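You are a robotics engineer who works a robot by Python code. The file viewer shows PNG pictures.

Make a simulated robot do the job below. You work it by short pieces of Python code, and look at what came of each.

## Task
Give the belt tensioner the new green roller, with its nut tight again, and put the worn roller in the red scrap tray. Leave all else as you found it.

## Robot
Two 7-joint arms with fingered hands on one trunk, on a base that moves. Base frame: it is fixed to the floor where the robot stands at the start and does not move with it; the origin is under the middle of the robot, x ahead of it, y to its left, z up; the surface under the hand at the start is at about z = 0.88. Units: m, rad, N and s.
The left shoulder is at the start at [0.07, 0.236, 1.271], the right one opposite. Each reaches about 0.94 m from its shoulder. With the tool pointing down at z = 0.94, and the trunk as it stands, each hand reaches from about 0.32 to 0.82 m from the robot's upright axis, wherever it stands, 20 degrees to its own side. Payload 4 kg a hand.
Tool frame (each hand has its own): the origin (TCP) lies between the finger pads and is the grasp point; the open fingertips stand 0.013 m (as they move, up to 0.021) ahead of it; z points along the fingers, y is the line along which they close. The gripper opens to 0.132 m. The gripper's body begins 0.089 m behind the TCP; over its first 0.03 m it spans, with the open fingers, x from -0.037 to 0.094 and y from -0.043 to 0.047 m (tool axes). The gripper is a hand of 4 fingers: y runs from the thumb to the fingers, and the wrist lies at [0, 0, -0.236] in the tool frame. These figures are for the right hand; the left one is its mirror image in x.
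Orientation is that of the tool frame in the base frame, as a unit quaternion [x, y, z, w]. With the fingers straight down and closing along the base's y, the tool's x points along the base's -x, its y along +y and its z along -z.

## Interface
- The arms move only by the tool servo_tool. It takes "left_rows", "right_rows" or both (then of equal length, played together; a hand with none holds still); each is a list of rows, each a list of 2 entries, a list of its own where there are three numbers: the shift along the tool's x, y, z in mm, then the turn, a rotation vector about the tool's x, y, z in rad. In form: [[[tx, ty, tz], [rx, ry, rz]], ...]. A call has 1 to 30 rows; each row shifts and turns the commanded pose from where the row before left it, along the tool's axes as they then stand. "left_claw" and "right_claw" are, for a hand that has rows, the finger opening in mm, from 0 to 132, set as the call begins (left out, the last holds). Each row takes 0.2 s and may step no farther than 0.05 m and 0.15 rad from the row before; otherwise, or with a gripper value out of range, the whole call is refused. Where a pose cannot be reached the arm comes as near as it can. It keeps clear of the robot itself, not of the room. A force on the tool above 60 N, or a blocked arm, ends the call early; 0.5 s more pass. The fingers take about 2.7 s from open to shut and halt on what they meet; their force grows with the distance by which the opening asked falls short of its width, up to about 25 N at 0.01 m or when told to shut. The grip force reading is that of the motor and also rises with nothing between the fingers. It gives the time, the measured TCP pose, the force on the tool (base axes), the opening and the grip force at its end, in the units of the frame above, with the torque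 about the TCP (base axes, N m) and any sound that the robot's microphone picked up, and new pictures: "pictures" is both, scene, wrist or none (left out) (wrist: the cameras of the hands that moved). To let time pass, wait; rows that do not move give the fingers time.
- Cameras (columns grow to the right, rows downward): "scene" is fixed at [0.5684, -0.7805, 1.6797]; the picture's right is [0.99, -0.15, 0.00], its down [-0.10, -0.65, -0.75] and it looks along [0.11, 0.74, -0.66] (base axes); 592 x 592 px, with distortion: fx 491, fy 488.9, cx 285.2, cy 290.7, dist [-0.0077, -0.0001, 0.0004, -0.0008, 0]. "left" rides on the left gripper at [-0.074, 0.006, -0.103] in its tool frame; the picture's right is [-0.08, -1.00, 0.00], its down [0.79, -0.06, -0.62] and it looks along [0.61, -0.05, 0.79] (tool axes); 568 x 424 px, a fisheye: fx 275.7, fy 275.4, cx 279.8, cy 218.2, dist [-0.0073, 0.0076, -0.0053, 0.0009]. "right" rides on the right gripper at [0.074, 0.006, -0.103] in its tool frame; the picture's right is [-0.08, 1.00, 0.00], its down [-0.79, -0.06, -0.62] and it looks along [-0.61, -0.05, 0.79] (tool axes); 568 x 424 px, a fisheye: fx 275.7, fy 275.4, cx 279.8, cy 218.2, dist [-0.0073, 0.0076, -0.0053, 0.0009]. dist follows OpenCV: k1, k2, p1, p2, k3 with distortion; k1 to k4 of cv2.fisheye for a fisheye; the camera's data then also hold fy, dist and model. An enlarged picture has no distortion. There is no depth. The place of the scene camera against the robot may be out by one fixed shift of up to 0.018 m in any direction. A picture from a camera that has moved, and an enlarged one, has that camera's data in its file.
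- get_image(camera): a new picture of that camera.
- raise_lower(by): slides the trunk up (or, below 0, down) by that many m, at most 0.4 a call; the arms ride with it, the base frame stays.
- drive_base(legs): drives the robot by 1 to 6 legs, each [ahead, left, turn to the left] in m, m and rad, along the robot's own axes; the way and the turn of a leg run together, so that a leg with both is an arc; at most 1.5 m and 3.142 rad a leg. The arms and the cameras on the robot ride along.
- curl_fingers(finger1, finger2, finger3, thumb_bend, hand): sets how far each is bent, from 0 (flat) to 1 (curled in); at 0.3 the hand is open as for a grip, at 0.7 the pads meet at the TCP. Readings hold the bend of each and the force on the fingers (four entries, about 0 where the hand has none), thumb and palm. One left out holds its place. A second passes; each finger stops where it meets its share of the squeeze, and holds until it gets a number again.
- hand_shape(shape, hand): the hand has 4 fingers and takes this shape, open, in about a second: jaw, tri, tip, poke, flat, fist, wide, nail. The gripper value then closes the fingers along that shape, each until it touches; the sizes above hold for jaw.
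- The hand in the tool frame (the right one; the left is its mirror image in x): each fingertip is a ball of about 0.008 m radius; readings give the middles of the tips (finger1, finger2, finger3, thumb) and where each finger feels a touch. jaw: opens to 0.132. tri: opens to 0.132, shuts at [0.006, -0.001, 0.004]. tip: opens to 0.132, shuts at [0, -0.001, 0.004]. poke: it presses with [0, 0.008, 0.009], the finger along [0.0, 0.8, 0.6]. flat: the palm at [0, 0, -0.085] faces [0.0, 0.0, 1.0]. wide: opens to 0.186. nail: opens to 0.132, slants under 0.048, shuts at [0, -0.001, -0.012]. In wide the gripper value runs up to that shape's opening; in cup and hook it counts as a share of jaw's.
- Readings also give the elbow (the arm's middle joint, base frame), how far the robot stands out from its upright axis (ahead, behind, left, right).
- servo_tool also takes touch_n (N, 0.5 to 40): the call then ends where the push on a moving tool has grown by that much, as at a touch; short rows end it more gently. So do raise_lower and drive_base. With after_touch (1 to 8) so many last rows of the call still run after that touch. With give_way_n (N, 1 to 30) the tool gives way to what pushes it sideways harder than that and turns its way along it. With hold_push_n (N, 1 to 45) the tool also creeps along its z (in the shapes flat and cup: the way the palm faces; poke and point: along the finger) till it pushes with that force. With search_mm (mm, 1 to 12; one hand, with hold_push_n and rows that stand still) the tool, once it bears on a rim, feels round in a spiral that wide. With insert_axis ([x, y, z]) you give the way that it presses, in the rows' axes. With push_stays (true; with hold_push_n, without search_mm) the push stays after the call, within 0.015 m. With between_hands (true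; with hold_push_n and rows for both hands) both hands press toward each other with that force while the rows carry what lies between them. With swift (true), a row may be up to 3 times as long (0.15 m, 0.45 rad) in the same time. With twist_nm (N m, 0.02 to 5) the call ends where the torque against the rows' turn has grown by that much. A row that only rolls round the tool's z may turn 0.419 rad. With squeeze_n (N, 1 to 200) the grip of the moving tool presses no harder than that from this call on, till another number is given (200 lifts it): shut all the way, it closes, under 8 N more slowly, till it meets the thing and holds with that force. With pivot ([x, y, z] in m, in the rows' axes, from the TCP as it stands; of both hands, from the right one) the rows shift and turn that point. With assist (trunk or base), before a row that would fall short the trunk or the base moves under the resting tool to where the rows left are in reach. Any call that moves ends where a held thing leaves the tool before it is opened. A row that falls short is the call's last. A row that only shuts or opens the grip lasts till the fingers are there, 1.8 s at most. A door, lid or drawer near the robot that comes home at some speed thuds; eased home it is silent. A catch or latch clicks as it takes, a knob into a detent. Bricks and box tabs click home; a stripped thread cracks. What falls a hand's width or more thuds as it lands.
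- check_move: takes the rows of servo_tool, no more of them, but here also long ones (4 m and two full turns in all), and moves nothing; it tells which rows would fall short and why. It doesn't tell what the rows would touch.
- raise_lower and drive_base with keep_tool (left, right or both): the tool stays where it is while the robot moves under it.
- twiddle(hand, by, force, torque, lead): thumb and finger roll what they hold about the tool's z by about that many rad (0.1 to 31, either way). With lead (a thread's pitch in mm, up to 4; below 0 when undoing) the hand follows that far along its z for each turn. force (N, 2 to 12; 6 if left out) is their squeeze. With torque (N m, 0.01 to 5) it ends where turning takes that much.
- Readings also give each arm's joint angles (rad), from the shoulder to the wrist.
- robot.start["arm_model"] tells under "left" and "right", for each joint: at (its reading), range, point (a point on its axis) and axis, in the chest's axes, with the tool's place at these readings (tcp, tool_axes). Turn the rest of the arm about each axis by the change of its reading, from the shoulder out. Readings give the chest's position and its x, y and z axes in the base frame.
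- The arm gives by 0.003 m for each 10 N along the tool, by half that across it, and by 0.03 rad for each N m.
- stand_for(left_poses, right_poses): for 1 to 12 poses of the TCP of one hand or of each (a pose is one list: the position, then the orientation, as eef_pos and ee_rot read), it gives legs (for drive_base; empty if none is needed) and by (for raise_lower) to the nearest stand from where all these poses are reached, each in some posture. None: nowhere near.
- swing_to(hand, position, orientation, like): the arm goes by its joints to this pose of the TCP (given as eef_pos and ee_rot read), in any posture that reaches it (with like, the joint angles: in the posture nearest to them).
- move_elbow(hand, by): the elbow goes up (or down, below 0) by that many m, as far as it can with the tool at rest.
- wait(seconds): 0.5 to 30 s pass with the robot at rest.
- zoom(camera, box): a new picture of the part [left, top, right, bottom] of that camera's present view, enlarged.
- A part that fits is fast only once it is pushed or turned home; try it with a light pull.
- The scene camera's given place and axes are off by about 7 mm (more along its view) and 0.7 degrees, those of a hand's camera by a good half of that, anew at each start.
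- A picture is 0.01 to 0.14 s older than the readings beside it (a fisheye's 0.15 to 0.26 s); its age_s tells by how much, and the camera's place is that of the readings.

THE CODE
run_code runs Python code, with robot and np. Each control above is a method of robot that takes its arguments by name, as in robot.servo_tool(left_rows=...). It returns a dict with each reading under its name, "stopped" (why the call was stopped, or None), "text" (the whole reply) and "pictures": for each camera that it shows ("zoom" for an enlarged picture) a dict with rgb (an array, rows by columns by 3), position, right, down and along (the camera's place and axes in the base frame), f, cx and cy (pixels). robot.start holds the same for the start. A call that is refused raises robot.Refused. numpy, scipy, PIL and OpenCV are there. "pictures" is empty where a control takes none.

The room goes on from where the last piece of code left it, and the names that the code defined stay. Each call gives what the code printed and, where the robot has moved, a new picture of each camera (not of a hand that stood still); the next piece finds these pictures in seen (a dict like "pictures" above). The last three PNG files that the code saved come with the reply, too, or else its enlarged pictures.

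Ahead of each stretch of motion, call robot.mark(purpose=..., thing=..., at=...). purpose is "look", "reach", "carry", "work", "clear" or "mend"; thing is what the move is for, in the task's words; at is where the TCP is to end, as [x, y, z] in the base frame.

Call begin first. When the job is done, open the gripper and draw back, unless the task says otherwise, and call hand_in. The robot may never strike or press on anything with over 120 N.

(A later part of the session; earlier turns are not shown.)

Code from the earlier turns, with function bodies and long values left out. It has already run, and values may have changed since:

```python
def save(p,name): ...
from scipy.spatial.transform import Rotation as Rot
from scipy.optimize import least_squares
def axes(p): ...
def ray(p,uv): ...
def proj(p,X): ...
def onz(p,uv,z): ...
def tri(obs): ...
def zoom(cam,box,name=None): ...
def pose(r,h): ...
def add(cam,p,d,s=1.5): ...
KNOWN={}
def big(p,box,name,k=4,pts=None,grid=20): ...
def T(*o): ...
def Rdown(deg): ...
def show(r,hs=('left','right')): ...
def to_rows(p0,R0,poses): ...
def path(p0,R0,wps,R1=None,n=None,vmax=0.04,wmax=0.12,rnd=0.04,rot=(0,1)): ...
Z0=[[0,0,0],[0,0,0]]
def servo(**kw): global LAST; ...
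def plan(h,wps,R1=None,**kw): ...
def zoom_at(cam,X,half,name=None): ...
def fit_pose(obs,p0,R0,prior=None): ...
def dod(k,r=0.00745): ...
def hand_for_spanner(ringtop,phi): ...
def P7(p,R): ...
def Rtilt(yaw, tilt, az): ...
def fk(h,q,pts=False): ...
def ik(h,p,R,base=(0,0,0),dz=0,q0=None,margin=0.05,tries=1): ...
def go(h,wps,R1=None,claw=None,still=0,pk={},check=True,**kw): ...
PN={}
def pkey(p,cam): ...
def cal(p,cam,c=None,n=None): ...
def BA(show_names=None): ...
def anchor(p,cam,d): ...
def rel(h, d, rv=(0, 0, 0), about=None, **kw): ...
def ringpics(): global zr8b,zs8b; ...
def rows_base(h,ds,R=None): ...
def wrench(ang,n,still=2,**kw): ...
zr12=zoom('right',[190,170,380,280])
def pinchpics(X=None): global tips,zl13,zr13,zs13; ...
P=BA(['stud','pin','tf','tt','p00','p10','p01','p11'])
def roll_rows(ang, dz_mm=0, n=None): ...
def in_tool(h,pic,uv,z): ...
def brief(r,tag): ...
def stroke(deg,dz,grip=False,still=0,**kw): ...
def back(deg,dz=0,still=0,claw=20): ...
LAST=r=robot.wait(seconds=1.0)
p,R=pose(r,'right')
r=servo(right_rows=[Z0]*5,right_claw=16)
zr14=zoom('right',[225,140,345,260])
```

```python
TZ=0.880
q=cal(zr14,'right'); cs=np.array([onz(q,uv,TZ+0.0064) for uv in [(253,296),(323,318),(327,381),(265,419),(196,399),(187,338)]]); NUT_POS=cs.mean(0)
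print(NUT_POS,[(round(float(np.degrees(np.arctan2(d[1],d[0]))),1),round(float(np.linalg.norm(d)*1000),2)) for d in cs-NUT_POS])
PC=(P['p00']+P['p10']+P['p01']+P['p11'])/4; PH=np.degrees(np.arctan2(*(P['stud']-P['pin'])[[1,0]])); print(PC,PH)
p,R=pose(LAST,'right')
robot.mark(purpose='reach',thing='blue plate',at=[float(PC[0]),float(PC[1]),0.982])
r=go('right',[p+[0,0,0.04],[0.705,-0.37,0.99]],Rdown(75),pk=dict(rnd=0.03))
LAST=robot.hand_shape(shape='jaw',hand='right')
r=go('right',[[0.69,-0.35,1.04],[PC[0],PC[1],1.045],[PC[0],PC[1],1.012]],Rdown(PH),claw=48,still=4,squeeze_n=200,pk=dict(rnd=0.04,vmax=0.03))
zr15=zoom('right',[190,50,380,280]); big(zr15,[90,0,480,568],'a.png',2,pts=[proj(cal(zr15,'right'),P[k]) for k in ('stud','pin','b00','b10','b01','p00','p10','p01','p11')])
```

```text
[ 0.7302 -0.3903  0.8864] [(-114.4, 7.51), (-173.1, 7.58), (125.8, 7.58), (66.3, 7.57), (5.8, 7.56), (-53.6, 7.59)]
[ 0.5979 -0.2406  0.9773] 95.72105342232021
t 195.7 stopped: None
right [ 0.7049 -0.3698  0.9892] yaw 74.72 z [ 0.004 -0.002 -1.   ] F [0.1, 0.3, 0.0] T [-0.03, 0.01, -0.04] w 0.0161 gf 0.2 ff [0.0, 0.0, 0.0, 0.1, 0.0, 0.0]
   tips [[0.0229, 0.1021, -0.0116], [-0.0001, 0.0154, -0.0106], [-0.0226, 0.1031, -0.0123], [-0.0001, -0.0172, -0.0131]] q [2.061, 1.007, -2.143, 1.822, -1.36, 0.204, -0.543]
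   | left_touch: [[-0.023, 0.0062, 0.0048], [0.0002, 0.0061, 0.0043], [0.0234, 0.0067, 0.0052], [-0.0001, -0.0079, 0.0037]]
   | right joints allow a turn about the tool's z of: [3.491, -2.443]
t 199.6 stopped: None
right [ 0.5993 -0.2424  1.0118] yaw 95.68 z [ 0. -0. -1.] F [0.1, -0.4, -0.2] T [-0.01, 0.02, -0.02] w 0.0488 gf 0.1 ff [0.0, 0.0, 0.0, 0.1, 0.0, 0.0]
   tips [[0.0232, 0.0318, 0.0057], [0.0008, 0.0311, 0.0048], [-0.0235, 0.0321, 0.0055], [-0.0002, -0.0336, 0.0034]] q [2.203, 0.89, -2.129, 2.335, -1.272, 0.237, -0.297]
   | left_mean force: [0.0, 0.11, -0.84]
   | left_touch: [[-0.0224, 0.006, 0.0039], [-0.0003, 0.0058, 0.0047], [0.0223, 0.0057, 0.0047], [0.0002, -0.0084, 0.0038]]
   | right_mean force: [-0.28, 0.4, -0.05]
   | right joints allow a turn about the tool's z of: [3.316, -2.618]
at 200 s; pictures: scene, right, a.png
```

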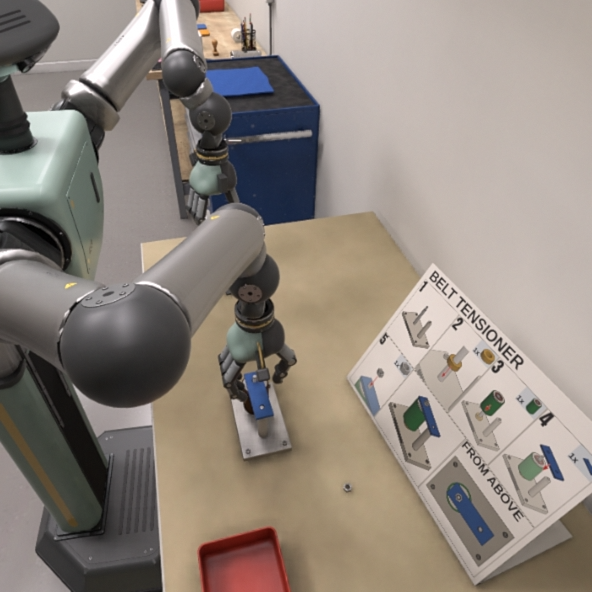

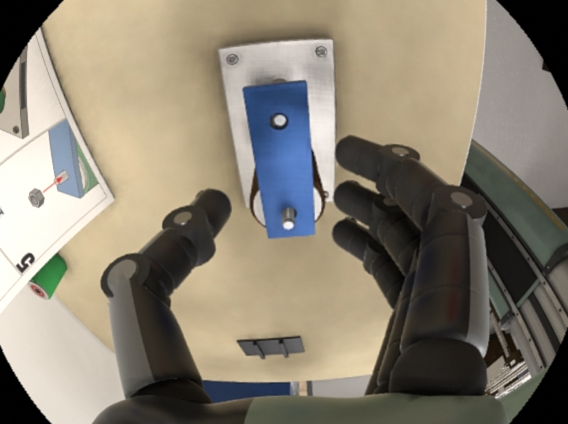

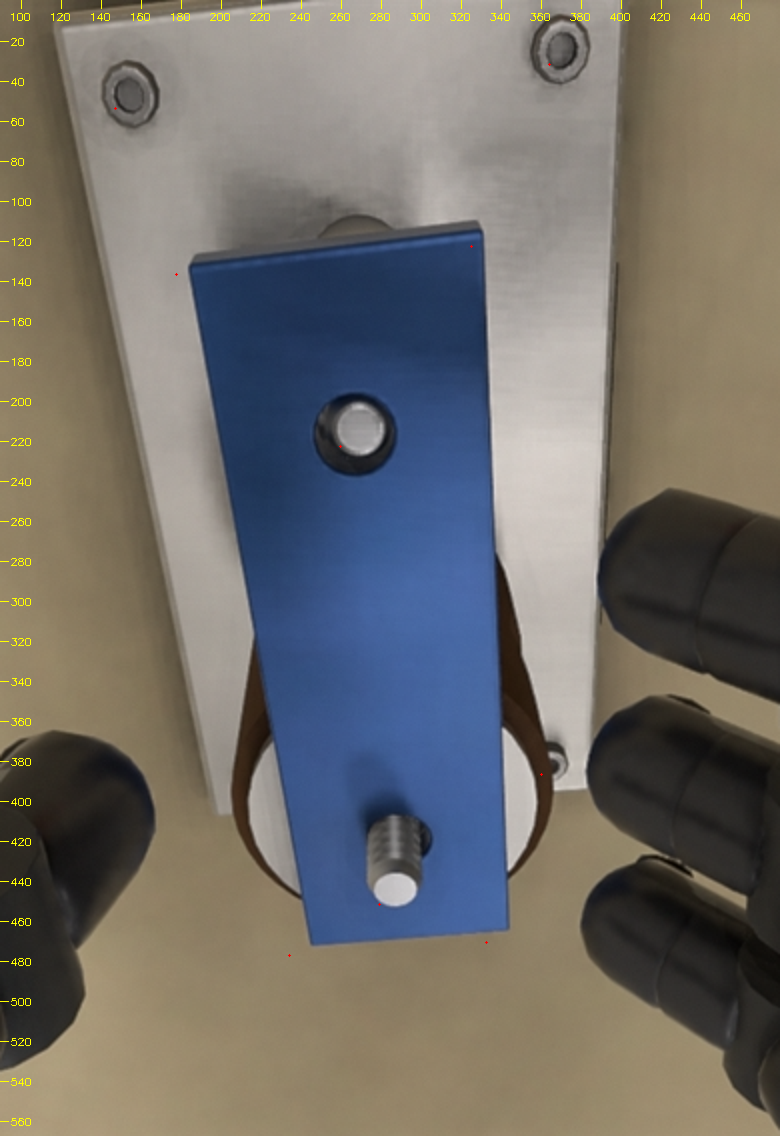

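```python
def true_pose(h,pic,d):
    # hand pose corrected by known points in its own camera's picture
    p,R=pose(LAST,h); q0=cal(pic,h,n=np.zeros(6))
    def mv(x):
        Q=Rot.from_rotvec(x[3:]).as_matrix(); q=dict(q0); q['position']=p+Q@(q0['position']-p)+x[:3]
        for k in ('right','down','along'): q[k]=Q@q0[k]
        return q,p+x[:3],Q@R
    def res(x):
        q=mv(x)[0]; return np.r_[np.concatenate([proj(q,P[k])-uv for k,uv in d.items()])/1.0,x[:3]/0.001,x[3:]/0.002]
    s=least_squares(res,np.zeros(6),x_scale=0.001); print('pose fix',s.x,np.round(s.fun[:-6],1)); return mv(s.x)
q,p,R=true_pose('right',zr15,dict(stud=(287.5,444),pin=(270,214),b10=(154.5,46),b00=(370,24)))
cs=np.array([onz(q,uv,0.9773) for uv in [(184,133),(331,115),(344,464),(245,472)]]); pc=cs.mean(0); ax=(cs[2]+cs[3]-cs[0]-cs[1]); ph=np.degrees(np.arctan2(ax[1],ax[0])); ax/=np.linalg.norm(ax)
print(pc,ph,np.linalg.norm(cs[0]-cs[1]),np.linalg.norm(cs[1]-cs[2]))
print('hole',onz(q,(267,216),0.9773),np.linalg.norm(onz(q,(247,216),0.9773)-onz(q,(288,216),0.9773)),'pin dia',np.linalg.norm(onz(q,(257,214),0.9773)-onz(q,(283,214),0.9773)))
Rg=Rdown(ph); pg=pc-ax*0.009-Rg@[0,-0.0005,0]; pg[2]=0.9773+0.0050
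def goto_true(h,p,R,wps,R1,claw=None,still=0,pk={},**kw):
    rows=to_rows(p,R,path(p,R,wps,R1,**pk))+[Z0]*still; a={h+'_rows':rows}
    t=robot.check_move(**a)['text']
    if not t.startswith('every row'): print('NOT MOVED:',t); return None
    if claw is not None: a[h+'_claw']=claw
    r=servo(**a,**kw); show(r,(h,)); return r
r=goto_true('right',p,R,[pg+[0,0,0.012],pg],Rg,claw=44,touch_n=2.5,still=1,pk=dict(vmax=0.008,rnd=0.01))
if r['stopped'] is None:
    r=servo(right_rows=[Z0]*5,right_claw=0,squeeze_n=15); show(r,('right',))
zr15=zoom('right',[190,50,380,300]); big(zr15,[90,0,480,568],'a.png',2)
zl13=zoom_at('left',pg,32,'b.png')
```

```text
pose fix [ 0.0023  0.0017  0.0011  0.0009  0.0005 -0.0002] [-0.5  0.2 -0.6 -0.4 -0.6  0.7  1.3  0.3]
[ 0.5977 -0.24    0.9773] 97.09532726906576 0.03148867483370458 0.0987054099694081
hole [ 0.6014 -0.2698  0.9773] 0.009560904769101758 pin dia 0.0060501575340006965
t 201.6 stopped: None
right [ 0.5952 -0.2499  0.9815] yaw 97.13 z [-0.0015  0.0013 -1.    ] F [-0.2, 0.0, 0.4] T [-0.02, 0.01, 0.0] w 0.0442 gf 0.0 ff [0.0, 0.0, 0.0, 0.1, 0.1, 0.0]
   tips [[0.0229, 0.0293, 0.0047], [-0.0005, 0.03, 0.0051], [-0.0233, 0.0297, 0.0044], [0.0005, -0.0314, 0.0034]] q [2.145, 0.908, -2.187, 2.334, -1.23, 0.147, -0.353]
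   | left_touch: [[-0.0232, 0.0067, 0.0041], [0.0009, 0.0065, 0.0048], [0.0223, 0.0055, 0.0054], [-0.0007, -0.0083, 0.004]]
   | right joints allow a turn about the tool's z of: [3.316, -2.618]
t 203.6 stopped: None
right [ 0.5953 -0.25    0.9832] yaw 97.13 z [-0.0015  0.0013 -1.    ] F [0.4, -0.8, 1.7] T [0.0, -0.02, -0.01] w 0.0284 gf 14.4 ff [3.9, 4.8, 4.0, 0.0, 11.4, 0.1]
   tips [[0.0235, 0.0185, 0.0053], [-0.0008, 0.0182, 0.0047], [-0.0234, 0.0174, 0.0048], [0.0, -0.0261, 0.0041]] q [2.145, 0.908, -2.185, 2.334, -1.23, 0.147, -0.353]
   | left_mean force: [-0.2, -0.15, -0.97]
   | left_touch: [[-0.0226, 0.0068, 0.0041], [0.0, 0.0064, 0.0047], [0.023, 0.0053, 0.0053], [0.0, -0.0077, 0.0043]]
   | right_mean force: [-0.01, -0.08, 0.37]
   | right_touch: [[0.0227, 0.0131, 0.0047], [-0.0002, 0.0117, 0.0046], [-0.0229, 0.0108, 0.0047], [-0.0002, -0.0196, 0.0065]]
   | right joints allow a turn about the tool's z of: [3.316, -2.618]
at 204 s; pictures: scene, right, a.png, b.png
```

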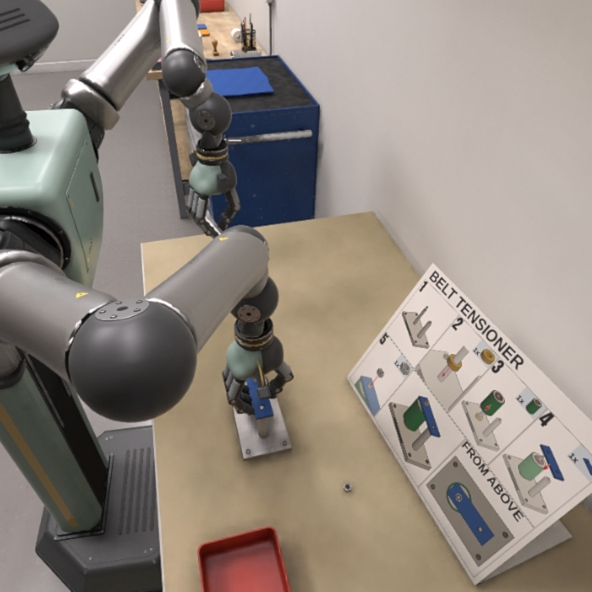

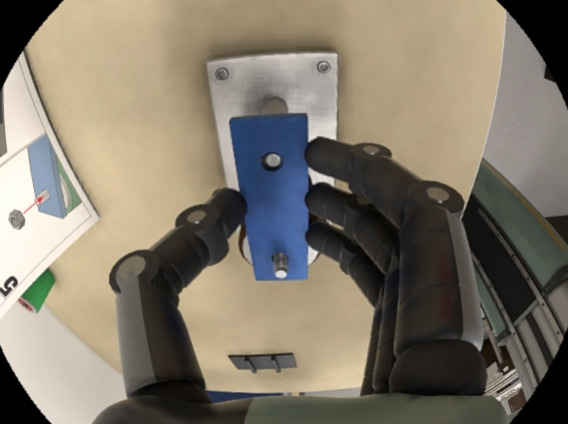

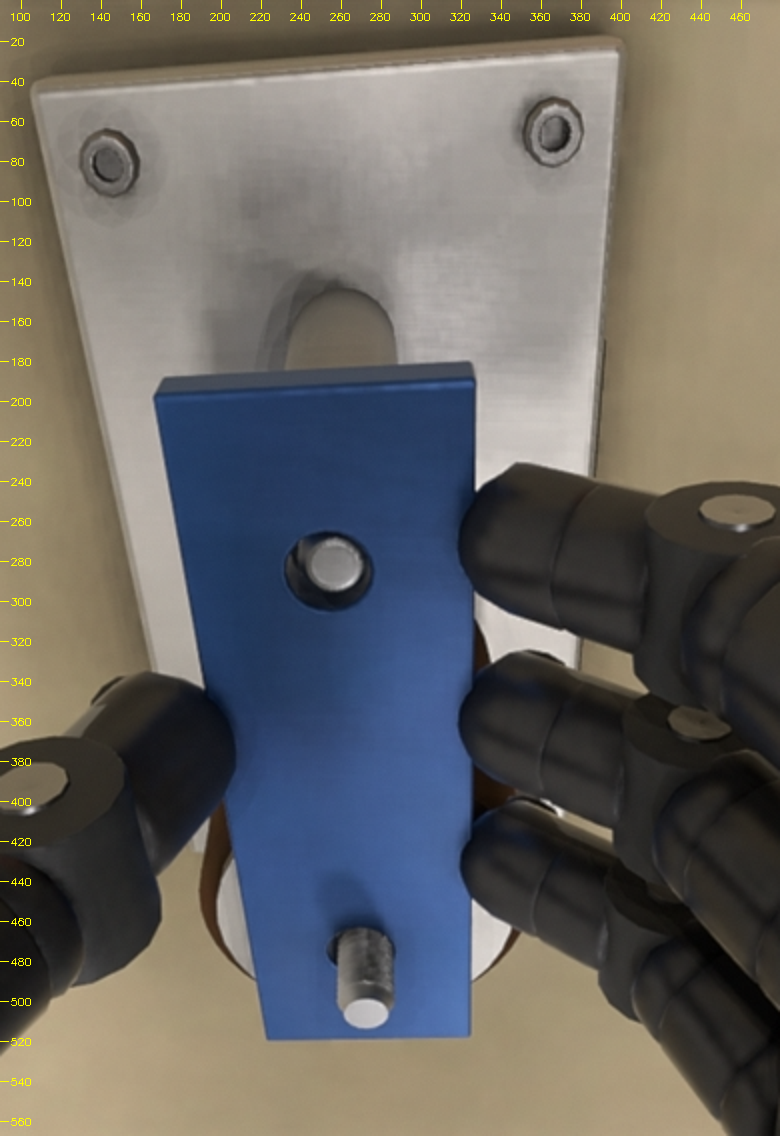

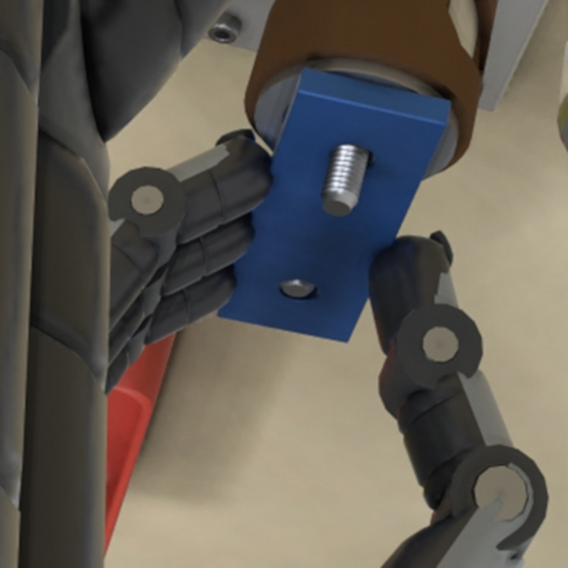

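```python
print([np.round(proj(cal(zr15,'right'),P[k])) for k in ('stud','pin','b10','b00')])
add('right',zr15,dict(stud=(272.5,506),pin=(257.5,281.5),b10=(144,80),b00=(366,65)),1.2)
p,R=pose(LAST,'right')
for i,t in enumerate(LAST['right_fingertips']): KNOWN['Rp%d'%i]=p+R@t
big(zr15,[90,200,480,500],'a.png',3,pts=[proj(cal(zr15,'right',n=np.zeros(6)),KNOWN['Rp%d'%i]) for i in range(4)])
for k in ('Rn1','Rn3'): KNOWN.pop(k,None)
P=BA(['stud','pin','b00','b10']); STUD=P['stud'].copy()
print([ (k[1:],np.round(v*1000,1).tolist()) for k,v in PN.items() if k[0]=='right'])
q=cal(zr15,'right',n=np.zeros(6)); print([R.T@(onz(q,uv,0.9773)-p) for uv in [(167,198),(327,190),(325,517),(223,519)]])
```

```text
[array([262., 505.]), array([244., 281.]), array([135.,  81.]), array([359.,  65.])]
scene [-0.01   -0.0177 -0.0058 -0.0047  0.0065 -0.0032]
left [ 0.0021  0.0021  0.0002 -0.0035  0.0019 -0.0035]
right [-0.0004 -0.0012  0.0028 -0.0026 -0.0032  0.004 ]
stud [ 0.5944 -0.2111  0.9893] [('s', (-0.0, -0.7)), ('r', (1.5, 1.5)), ('l', (0.9, 1.7)), ('s', (0.4, 0.4)), ('r', (-0.0, -0.3)), ('l', (-1.0, 0.7)), ('r', (-0.1, -0.2)), ('l', (-0.4, -0.2)), ('s', (1.2, -0.4)), ('r', (0.4, 0.5)), ('l', (-0.5, 1.3)), ('s', (-0.5, 0.2)), ('r', (-0.5, -0.5))]
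pin [ 0.6001 -0.2707  0.9774] [('s', (-0.6, -0.9)), ('r', (0.3, -0.7)), ('l', (-0.5, 1.3)), ('r', (-0.3, -0.3)), ('l', (0.2, 0.6)), ('l', (0.5, 0.8)), ('r', (-0.8, -0.3))]
b00 [ 0.5695 -0.3028  0.8958] [('s', (0.7, 0.8)), ('r', (0.7, -0.0)), ('l', (0.4, 0.1)), ('r', (0.1, 0.5)), ('r', (0.9, 0.2))]
b10 [ 0.6371 -0.2961  0.896 ] [('s', (0.4, 0.9)), ('r', (0.2, 0.4)), ('l', (0.9, 0.6)), ('r', (-1.5, -0.5)), ('r', (-0.5, 0.6))]
rms 0.9637930839115126
[((np.float64(0.3694), np.float64(-0.33), np.float64(1.2149)), [0.7, 0.1, 0.1, -0.9, 1.3, 0.6]), ((np.float64(0.5704), np.float64(-0.3298), np.float64(1.215)), [0.0, 0.2, 0.1, -0.7, -0.2, 0.4]), ((np.float64(0.5708), np.float64(-0.3297), np.float64(1.215)), [-0.1, -0.3, -0.3, 1.2, 0.2, 0.1]), ((np.float64(0.5805), np.float64(-0.1384), np.float64(1.0907)), [0.2, 0.1, 0.1, 0.1, -0.5, -0.3]), ((np.float64(0.5976), np.float64(-0.3237), np.float64(1.0869)), [-1.1, -0.1, 0.1, -0.1, -1.4, 0.1])]
[array([ 0.0402, -0.0169,  0.0058]), array([0.039 , 0.0146, 0.0059]), array([-0.0599,  0.0121,  0.006 ]), array([-0.0583, -0.0195,  0.006 ])]
at 204 s; pictures: a.png
```

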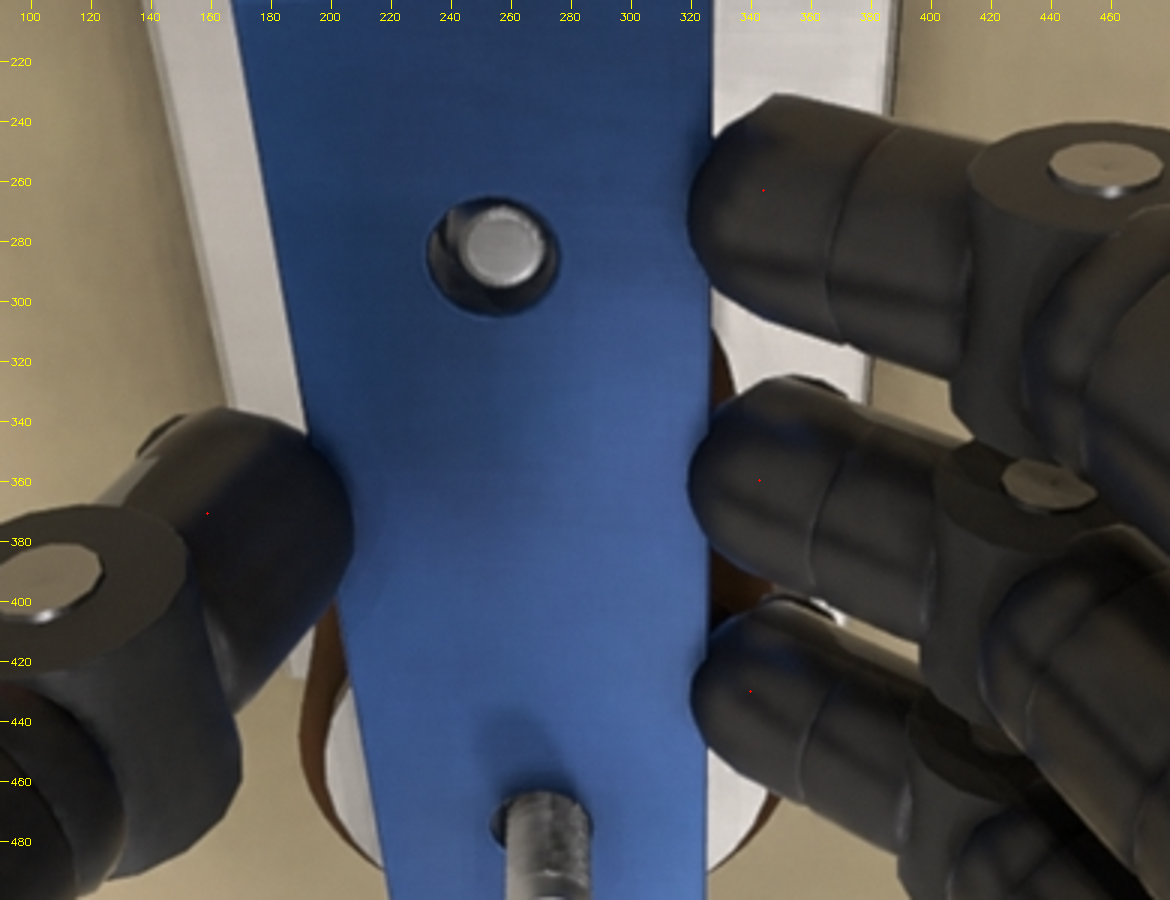

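```python
add('right',zr15,dict(Rp0=(357,270),Rp1=(352,361),Rp2=(350,433),Rp3=(169,374)),1.5)
Rc=axes(zr15); MOUNT=(R.T@(zr15['position']-p),R.T@Rc)
def hand_of(pic):
    Rh=axes(pic)@MOUNT[1].T; return np.array(pic['position'])-Rh@MOUNT[0],Rh
p12,R12=hand_of(zr12); KNOWN['Rq1']=p12+R12@[-0.0002,0.0203,-0.0113]; KNOWN['Rq3']=p12+R12@[0.0003,-0.022,-0.0127]
add('right',zr12,dict(Rq1=(408,270),Rq3=(131,293)),3)
P=BA(['stud','pin','b00','b10']); STUD=P['stud'].copy(); NUT=np.mean([P['n'+k] for k in 'ABCDEF'],0)
print([ (np.round(k[1:],3).tolist(),np.round(v*1000,1).tolist()) for k,v in PN.items() if k[0]=='right'])
q=cal(zr15,'right',n=np.zeros(6)); print([R.T@(onz(q,uv,0.9773)-p) for uv in [(167,198),(327,190),(325,517),(223,519)]])
print([np.round(proj(q,KNOWN['Rp%d'%i])) for i in range(4)],[np.round(proj(cal(zr12,'right',n=np.zeros(6)),KNOWN[k])) for k in ('Rq1','Rq3')])
PLATE_ON=(p.copy(),R.copy()); zr_on=zr15
PL_SPOT=np.array([0.70,-0.275])
robot.mark(purpose='carry',thing='blue plate',at=[0.70,-0.275,0.893])
r=servo(right_rows=rows_base('right',[(0,0,1),(0,0,2),(0,0,3),(0,0,4),(0,0,5),(0,0,5)])+[Z0]*2,touch_n=5); show(r,('right',))
zr15=zoom('right',[190,50,380,300]); big(zr15,[90,0,480,568],'a.png',2)
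zl13=zoom_at('left',pg,36,'b.png')
```

```text
scene [-0.0092 -0.0169 -0.0074 -0.0042  0.0059 -0.0023]
left [ 0.0021  0.0021  0.0002 -0.0034  0.0019 -0.0032]
right [-0.0018 -0.0018  0.0024 -0.0034 -0.0034  0.0052]
stud [ 0.5943 -0.2116  0.9889] [('s', (-0.0, -0.7)), ('r', (1.6, 1.5)), ('l', (0.9, 1.6)), ('s', (0.3, 0.4)), ('r', (0.1, -0.4)), ('l', (-1.1, 0.6)), ('r', (-0.1, -0.1)), ('l', (-0.4, -0.2)), ('s', (1.2, -0.4)), ('r', (1.4, 1.1)), ('l', (-0.4, 1.2)), ('s', (-0.5, 0.2)), ('r', (0.2, -0.7))]
pin [ 0.6002 -0.2713  0.9769] [('s', (-0.4, -0.8)), ('r', (0.3, -0.6)), ('l', (-0.5, 1.2)), ('r', (-0.1, 0.0)), ('l', (0.3, 0.6)), ('l', (0.8, 0.8)), ('r', (-0.3, -0.4))]
b00 [ 0.5694 -0.3034  0.8952] [('s', (0.9, 0.9)), ('r', (0.7, 0.1)), ('l', (0.4, 0.1)), ('r', (0.0, 0.3)), ('r', (0.9, 0.3))]
b10 [ 0.6372 -0.2968  0.8956] [('s', (0.7, 0.9)), ('r', (0.2, 0.6)), ('l', (1.1, 0.6)), ('r', (-2.0, -0.7)), ('r', (-0.5, 0.6))]
rms 1.2051434824606884
[([0.369, -0.33, 1.215], [1.3, 0.1, 0.1, -0.7, 1.7, 0.0]), ([0.57, -0.33, 1.215], [0.2, 0.4, 0.1, -1.3, 0.4, 1.2]), ([0.571, -0.33, 1.215], [0.1, -0.1, -0.2, 0.6, 1.0, 0.5]), ([0.58, -0.138, 1.091], [1.4, 0.6, 0.1, -0.5, 0.4, -0.4]), ([0.598, -0.324, 1.087], [0.1, -0.3, 0.2, 0.2, 0.4, 0.1]), ([0.569, -0.329, 1.217], [-0.0, 0.0, 0.0, 0.0, -0.0, -0.0])]
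[array([ 0.0409, -0.0182,  0.0058]), array([0.0398, 0.0132, 0.0059]), array([-0.0593,  0.0106,  0.006 ]), array([-0.0576, -0.021 ,  0.006 ])]
[array([354., 267.]), array([352., 363.]), array([348., 432.]), array([168., 374.])] [array([412., 271.]), array([128., 293.])]
t 204.8 stopped: stopped in row 3 (right hand): the force on the tool changed by as much as was asked; the commanded pose now lies on the row's line, as far along as the tool got
right [ 0.5928 -0.2491  0.9856] yaw 97.13 z [-0.0002  0.0028 -1.    ] F [-3.6, -0.9, 5.9] T [-0.02, -0.11, -0.01] w 0.0241 gf 15.6 ff [4.0, 4.0, 4.2, 0.0, 12.0, 0.0]
   tips [[0.024, 0.0162, 0.004], [-0.0006, 0.0156, 0.0051], [-0.0233, 0.0146, 0.005], [-0.0005, -0.0196, 0.0008]] q [2.152, 0.913, -2.18, 2.34, -1.237, 0.154, -0.351]
   | left_touch: [[-0.0231, 0.0069, 0.0041], [-0.0007, 0.0054, 0.0046], [0.0228, 0.0044, 0.0051], [-0.0001, -0.0086, 0.0039]]
   | right_touch: [[0.0227, 0.0103, 0.005], [-0.0008, 0.01, 0.0054], [-0.0234, 0.0094, 0.0056], [-0.0042, -0.0214, 0.0106]]
   | right joints allow a turn about the tool's z of: [3.316, -2.618]
   | stopped in row 3 (right hand): the force on the tool changed by as much as was asked; the commanded pose now lies on the row's line, as far along as the tool got
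at 205 s; pictures: scene, right, a.png, b.png
```

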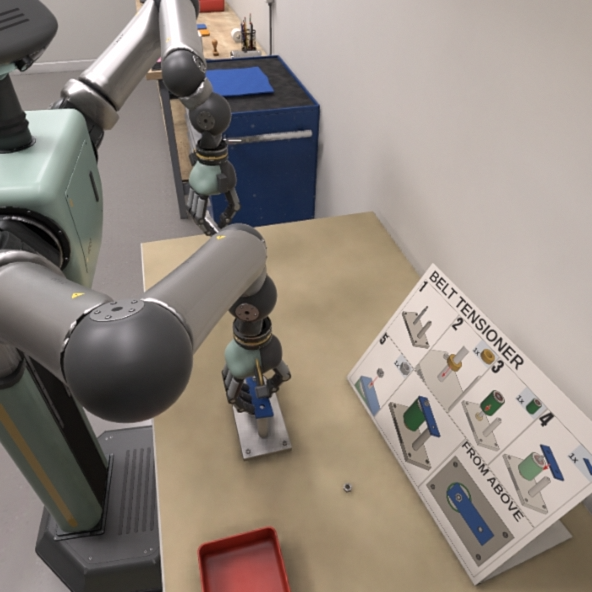

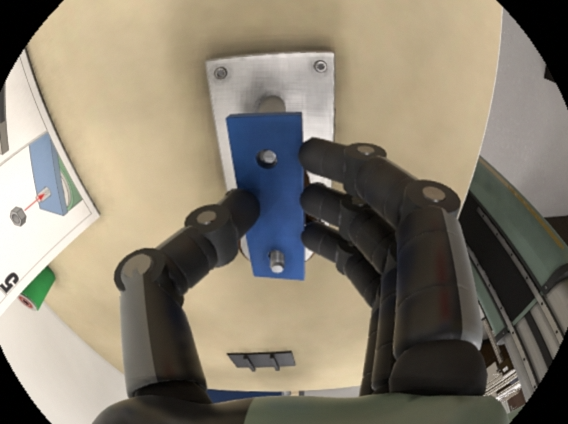

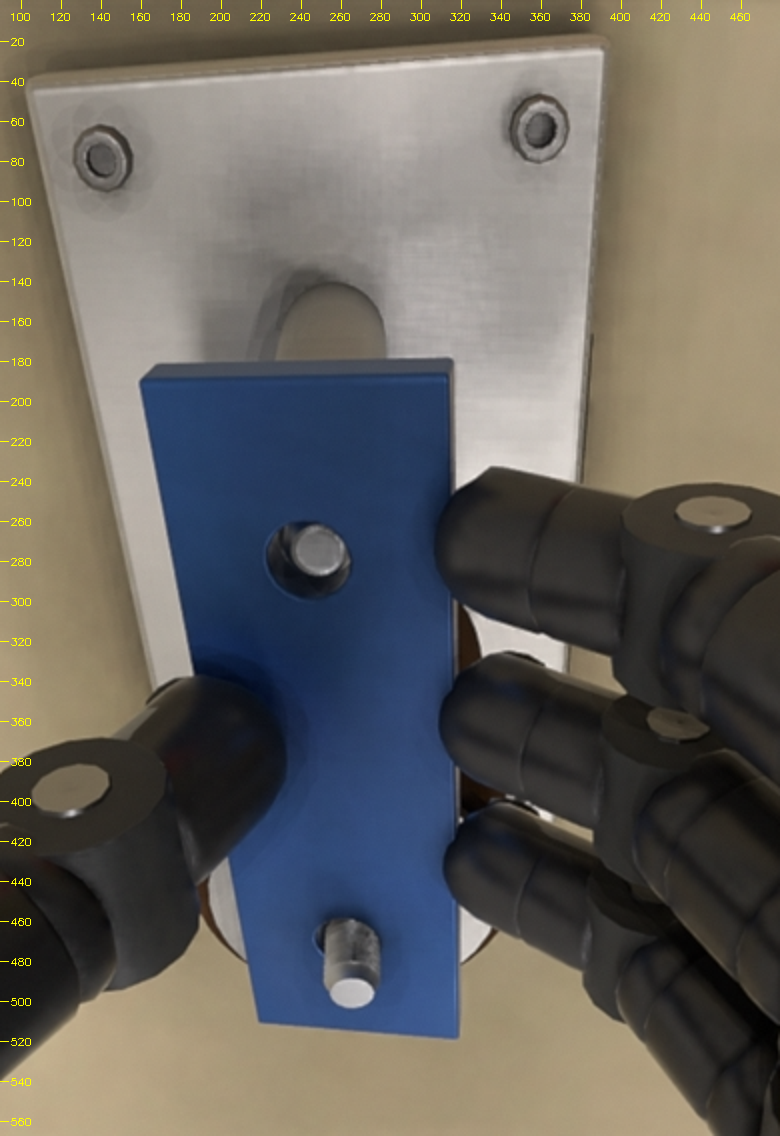

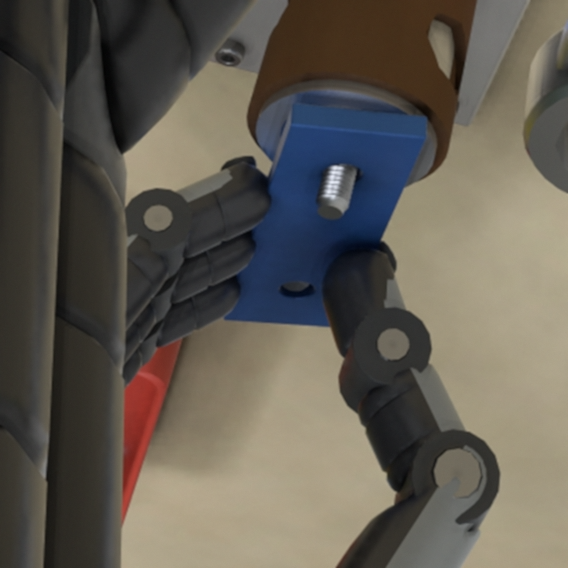

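```python
robot.mark(purpose='mend',thing='blue plate',at=[0.599,-0.254,0.979])
r=servo(right_rows=rows_base('right',[(0.5,0,-1.5),(1,0,-1.5)])+[Z0]*5,right_claw=45); show(r,('right',))
zr15=zoom('right',[190,50,380,300]); big(zr15,[90,0,480,568],'a.png',2,pts=[proj(cal(zr15,'right'),P[k]) for k in ('stud','pin','b00','b10')])
zl13=zoom_at('left',pg,36,'b.png')
```

```text
t 206.6 stopped: None
right [ 0.5977 -0.2501  0.9821] yaw 97.13 z [-0.0015  0.0013 -1.    ] F [-0.1, 0.4, -0.7] T [-0.01, -0.01, 0.0] w 0.0459 gf 0.2 ff [0.1, 0.0, 0.0, 0.0, 0.1, 0.1]
   tips [[0.0226, 0.0304, 0.0056], [0.0006, 0.0307, 0.0049], [-0.0232, 0.031, 0.0053], [0.0004, -0.033, 0.004]] q [2.142, 0.908, -2.183, 2.328, -1.232, 0.147, -0.356]
   | left_mean force: [0.02, -0.14, -0.91]
   | left_touch: [[-0.0227, 0.0077, 0.0037], [0.0002, 0.0067, 0.0054], [0.0228, 0.0049, 0.0057], [0.0003, -0.0081, 0.0039]]
   | right_mean force: [-0.88, -0.48, 2.03]
   | right joints allow a turn about the tool's z of: [3.316, -2.618]
at 207 s; pictures: scene, right, a.png, b.png
```

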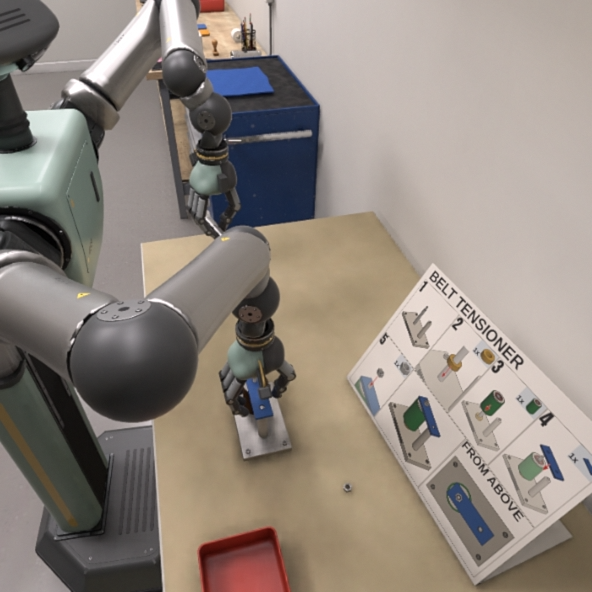

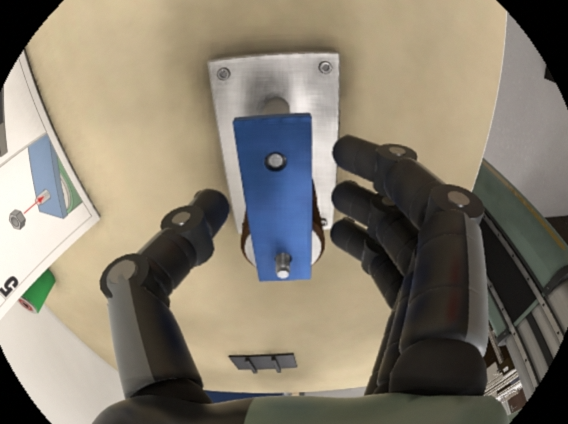

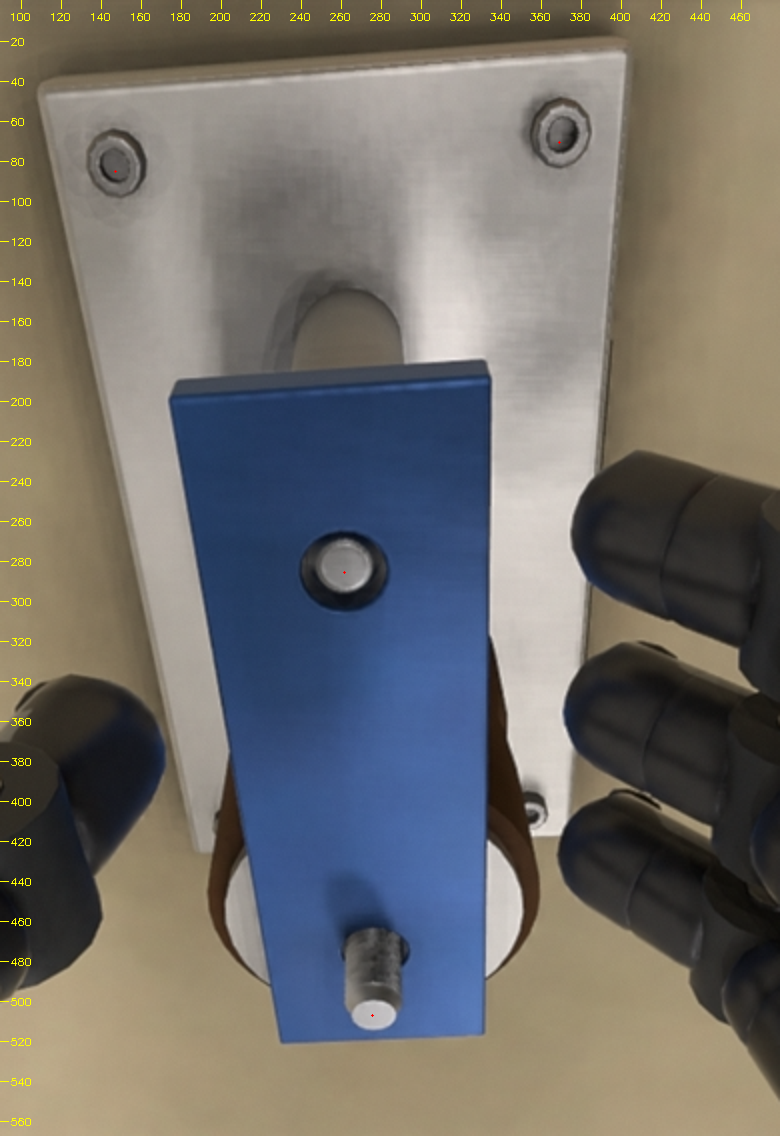

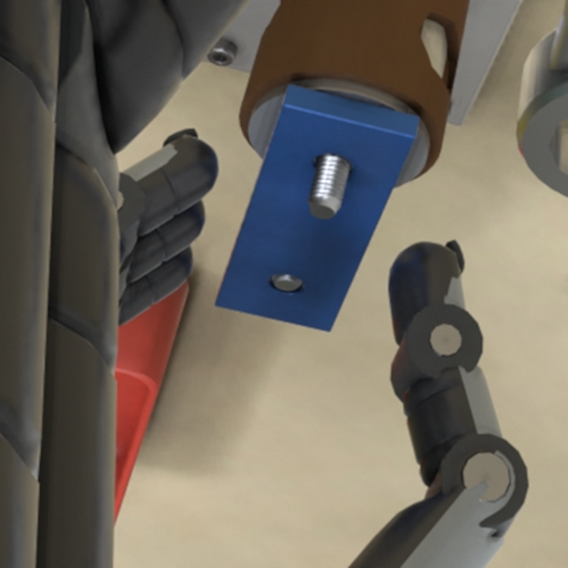

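```python
r=servo(right_rows=[[[2,-0.5,1.5],[-0.02,0,0]],[[2,-0.5,1.7],[-0.02,0,0]],Z0],touch_n=3); brief(r,'down')
r=servo(right_rows=[Z0]*5,right_claw=0,squeeze_n=15); show(r,('right',))
tz=[t[2] for t in r['right_touch']]; cz=[t[2] for t in r['right_fingertips']]; print(np.round(np.array(tz)-cz,4))
PLATE_ON=pose(r,'right'); zr_on=zoom('right',[190,50,380,300])
if max(np.array(tz)-cz)<0.002:
    robot.mark(purpose='carry',thing='blue plate',at=[0.70,-0.275,0.893])
    r=servo(right_rows=rows_base('right',[(0,0,1),(0,0,2),(0,0,3),(0,0,4),(0,0,5),(0,0,5)])+[Z0]*2,touch_n=4); show(r,('right',))
zr15=zoom('right',[190,50,380,300]); big(zr15,[90,0,480,568],'a.png',2)
zl13=zoom_at('left',pg,36,'b.png')
```

```text
down t 207.4 None [ 0.5968 -0.2528  0.9795] yaw 97.2 w 0.0456 F [0.2, -0.5, -0.1] T [0.0, -0.01, -0.01] ff [0.0, 0.0, 0.0, 0.1, 0.1, 0.0] None q5,7 -1.239 -0.389 
t 209.1 stopped: None
right [ 0.5971 -0.2529  0.9791] yaw 97.05 z [-0.0395 -0.0024 -0.9992] F [-0.1, -0.3, 1.1] T [0.01, 0.0, 0.01] w 0.0281 gf 15.3 ff [5.3, 4.1, 4.1, 0.1, 14.1, 0.0]
   tips [[0.0234, 0.0205, 0.0045], [-0.0003, 0.0215, 0.0047], [-0.0234, 0.0215, 0.0054], [0.0003, -0.0244, 0.0035]] q [2.128, 0.899, -2.19, 2.286, -1.237, 0.182, -0.389]
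   | left_mean force: [0.02, 0.15, -0.81]
   | left_touch: [[-0.0234, 0.0063, 0.0045], [-0.0004, 0.0064, 0.005], [0.0227, 0.0054, 0.0043], [0.0009, -0.0084, 0.0044]]
   | right_mean force: [0.01, 0.2, 0.33]
   | right_touch: [[0.0233, 0.0152, 0.0046], [0.0, 0.0155, 0.0052], [-0.0233, 0.0152, 0.0051], [0.0, -0.0168, 0.0039]]
   | right joints allow a turn about the tool's z of: [3.316, -2.618]
[ 0.0001  0.0005 -0.0003  0.0004]
t 211.1 stopped: None
right [ 0.5981 -0.2533  0.9985] yaw 97.05 z [-0.0395 -0.0024 -0.9992] F [-0.1, 1.1, -1.8] T [-0.03, 0.03, -0.04] w 0.0277 gf 15.0 ff [5.1, 4.2, 4.5, 0.1, 13.6, 0.0]
   tips [[0.0234, 0.0205, 0.0045], [-0.0003, 0.0215, 0.0047], [-0.0234, 0.0215, 0.0054], [0.0003, -0.0244, 0.0035]] q [2.169, 0.906, -2.162, 2.295, -1.271, 0.234, -0.386]
   | left_mean force: [0.05, -0.16, -0.33]
   | left_touch: [[-0.0231, 0.0058, 0.0037], [0.0003, 0.0058, 0.0059], [0.0238, 0.0059, 0.0052], [0.0, -0.0079, 0.0036]]
   | right_mean force: [-0.29, 0.04, -0.47]
   | right_touch: [[0.0222, 0.0155, 0.0053], [-0.0001, 0.0148, 0.0053], [-0.0225, 0.0151, 0.0053], [-0.0006, -0.0168, 0.0039]]
   | right joints allow a turn about the tool's z of: [3.316, -2.618]
at 211 s; pictures: scene, right, a.png, b.png
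```

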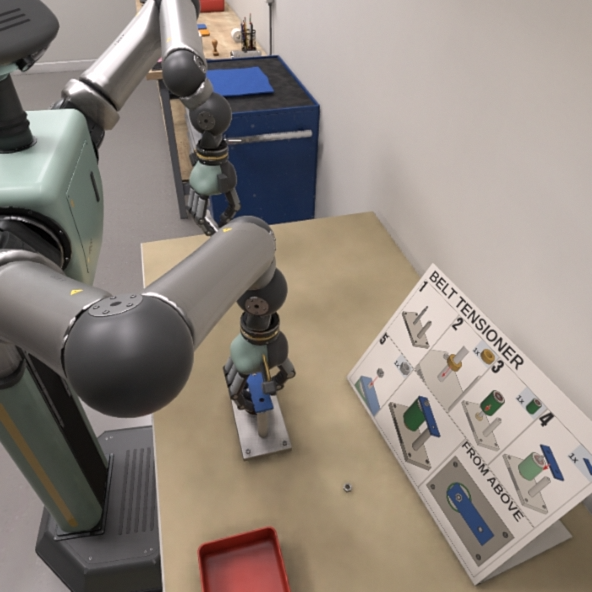

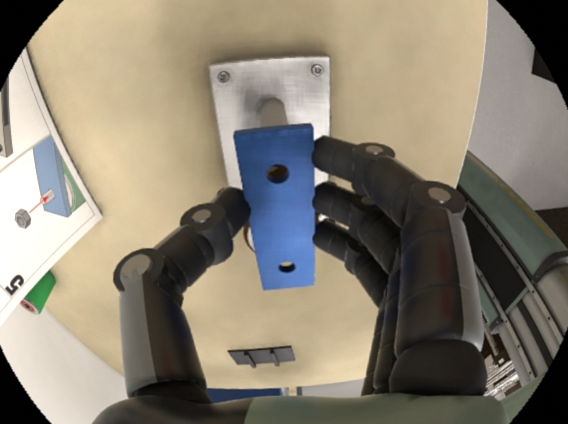

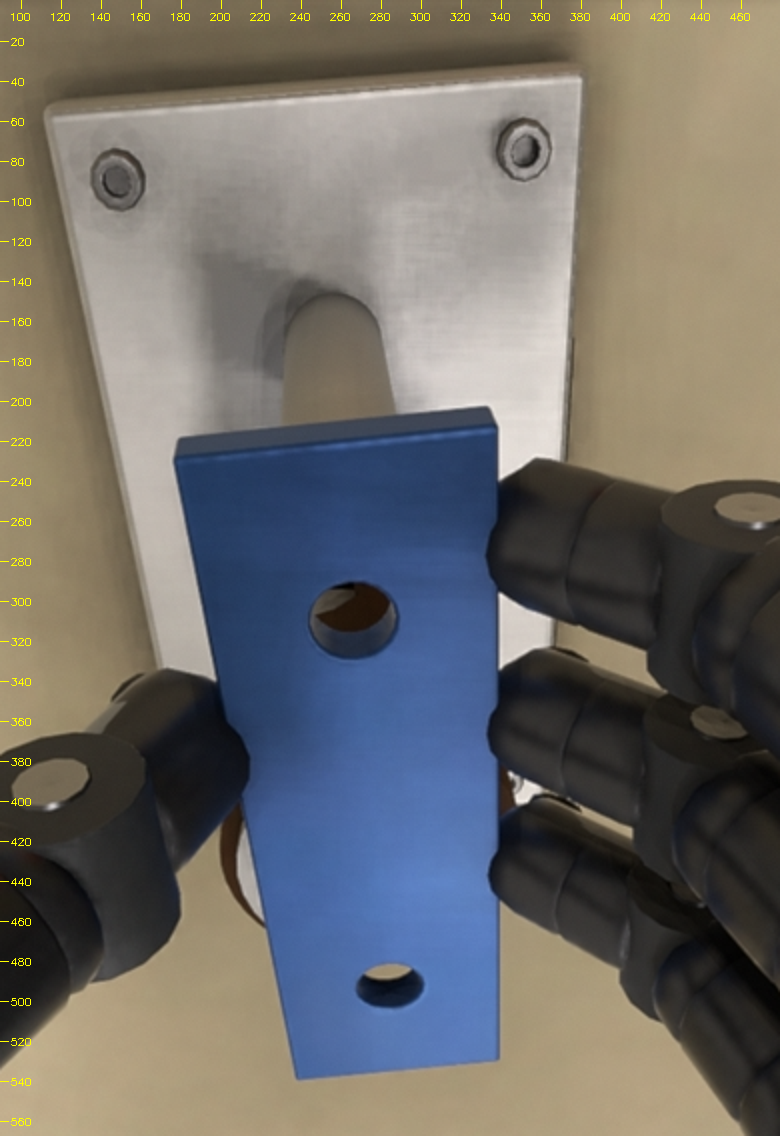

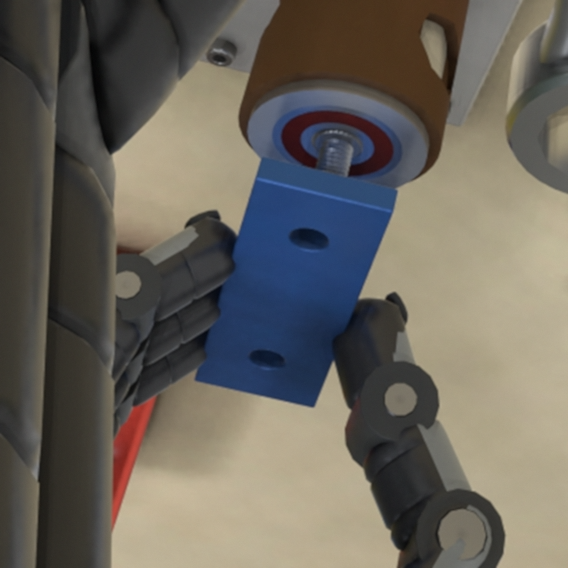

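```python
p,R=pose(LAST,'right'); PLG=np.array([0.5616,-0.398])
robot.mark(purpose='carry',thing='blue plate',at=[0.5616,-0.398,0.893])
r=go('right',[p+[0,0,0.018],[PLG[0],PLG[1],1.015],[PLG[0],PLG[1],0.904]],pk=dict(rnd=0.04,vmax=0.03))
r=servo(right_rows=rows_base('right',[(0,0,-4),(0,0,-3),(0,0,-2),(0,0,-1.5),(0,0,-1.5),(0,0,-1)])+[Z0],touch_n=2); show(r,('right',))
```

```text
t 213.7 stopped: None
right [ 0.5621 -0.3978  0.9044] yaw 97.22 z [-0.0408 -0.004  -0.9992] F [0.2, 0.4, -0.7] T [-0.01, -0.01, 0.02] w 0.028 gf 14.9 ff [5.0, 4.5, 4.7, 0.1, 14.1, 0.0]
   tips [[0.0234, 0.0205, 0.0045], [-0.0003, 0.0215, 0.0047], [-0.0234, 0.0215, 0.0054], [0.0003, -0.0244, 0.0035]] q [2.063, 1.356, -2.323, 2.19, -1.321, -0.049, -0.911]
   | left_touch: [[-0.0239, 0.0056, 0.0037], [0.0005, 0.0056, 0.0047], [0.0226, 0.0062, 0.0046], [-0.0004, -0.0082, 0.0039]]
   | right_touch: [[0.023, 0.0148, 0.0049], [-0.0002, 0.0151, 0.0048], [-0.0226, 0.0148, 0.0046], [0.0003, -0.0171, 0.0037]]
   | right joints allow a turn about the tool's z of: [3.84, -2.094]
t 215.1 stopped: stopped in row 5 (right hand): the force on the tool changed by as much as was asked; the commanded pose now lies on the row's line, as far along as the tool got
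right [ 0.5622 -0.3983  0.8956] yaw 97.22 z [-0.038  -0.0038 -0.9993] F [0.1, 0.3, 0.7] T [0.0, 0.0, 0.02] w 0.0279 gf 15.1 ff [5.2, 4.4, 5.0, 0.0, 15.1, 0.0]
   tips [[0.0234, 0.0205, 0.0045], [-0.0003, 0.0215, 0.0047], [-0.0234, 0.0215, 0.0054], [0.0003, -0.0244, 0.0035]] q [1.991, 1.361, -2.271, 2.176, -1.316, -0.068, -0.923]
   | left_touch: [[-0.0231, 0.0059, 0.0047], [0.0003, 0.0066, 0.0052], [0.0229, 0.0063, 0.0046], [0.0002, -0.0079, 0.0035]]
   | right_touch: [[0.0225, 0.0152, 0.0051], [0.0003, 0.0145, 0.0036], [-0.023, 0.0142, 0.0053], [-0.0005, -0.0178, 0.004]]
   | right joints allow a turn about the tool's z of: [3.84, -2.094]
   | stopped in row 5 (right hand): the force on the tool changed by as much as was asked; the commanded pose now lies on the row's line, as far along as the tool got
at 215 s; pictures: scene, right
```

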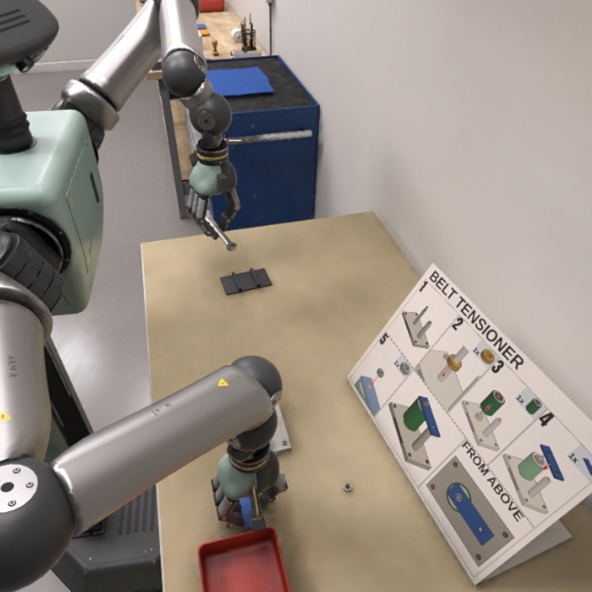

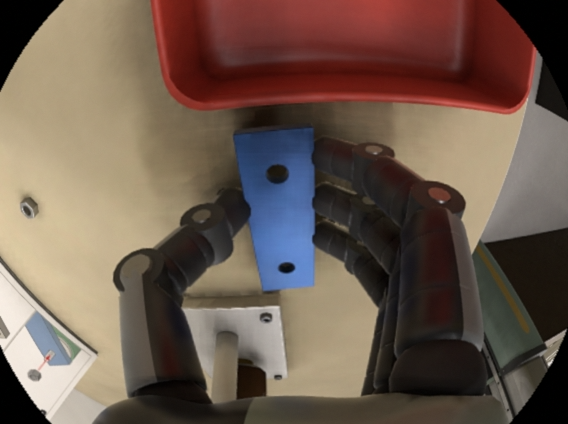

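```python
robot.mark(purpose='clear',thing='blue plate',at=[0.562,-0.398,0.93])
r=servo(right_rows=[Z0]*4,right_claw=37); brief(r,'open')
zr16=zoom('right',[190,50,380,300]); big(zr16,[90,100,480,568],'a.png',2)
p,R=pose(LAST,'right'); RY=95.8
rg=np.array([STUD[0],STUD[1],0.953])-Rdown(RY)@[0,-0.001,0]
robot.mark(purpose='reach',thing='worn roller',at=rg.tolist())
r=go('right',[p+[0,0,0.135],rg+[0,0,0.085],rg+[0,0,0.05]],Rdown(RY),claw=76,still=4,pk=dict(rnd=0.04,vmax=0.035))
zr17=zoom('right',[190,70,380,280]); big(zr17,[90,0,480,568],'b.png',2,pts=[proj(cal(zr17,'right'),P[k]) for k in ('stud','pin','b00','b10')])
zl17=zoom('left',[195,255,265,330],'c.png')
```

```text
open t 217.2 None [ 0.5621 -0.3983  0.8947] yaw 97.2 w 0.0373 F [0.0, -0.3, 2.2] T [-0.05, -0.03, 0.01] ff [0.1, 0.1, 0.0, 0.1, 1.5, 0.0] [None, None, None, [0.0011, -0.0322, 0.0134]] q5,7 -1.316 -0.922 
t 220.8 stopped: None
right [ 0.5925 -0.2117  1.0023] yaw 96.08 z [-0.0015  0.0013 -1.    ] F [-0.1, -0.4, -0.7] T [0.02, -0.03, 0.01] w 0.075 gf 0.2 ff [0.0, 0.1, 0.0, 0.0, 0.1, 0.0]
   tips [[0.023, 0.046, 0.0052], [0.0, 0.0445, 0.0052], [-0.0236, 0.0467, 0.005], [-0.0001, -0.0469, 0.0039]] q [2.238, 0.768, -2.206, 2.354, -1.147, 0.23, -0.192]
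   | left_mean force: [0.09, 0.22, -0.93]
   | left_touch: [[-0.0231, 0.006, 0.0035], [0.0001, 0.0059, 0.0051], [0.0228, 0.0058, 0.0055], [0.0003, -0.0077, 0.0041]]
   | right_mean force: [-0.02, 0.18, 0.01]
   | right joints allow a turn about the tool's z of: [3.142, -2.793]
at 221 s; pictures: scene, right, a.png, b.png, c.png
```

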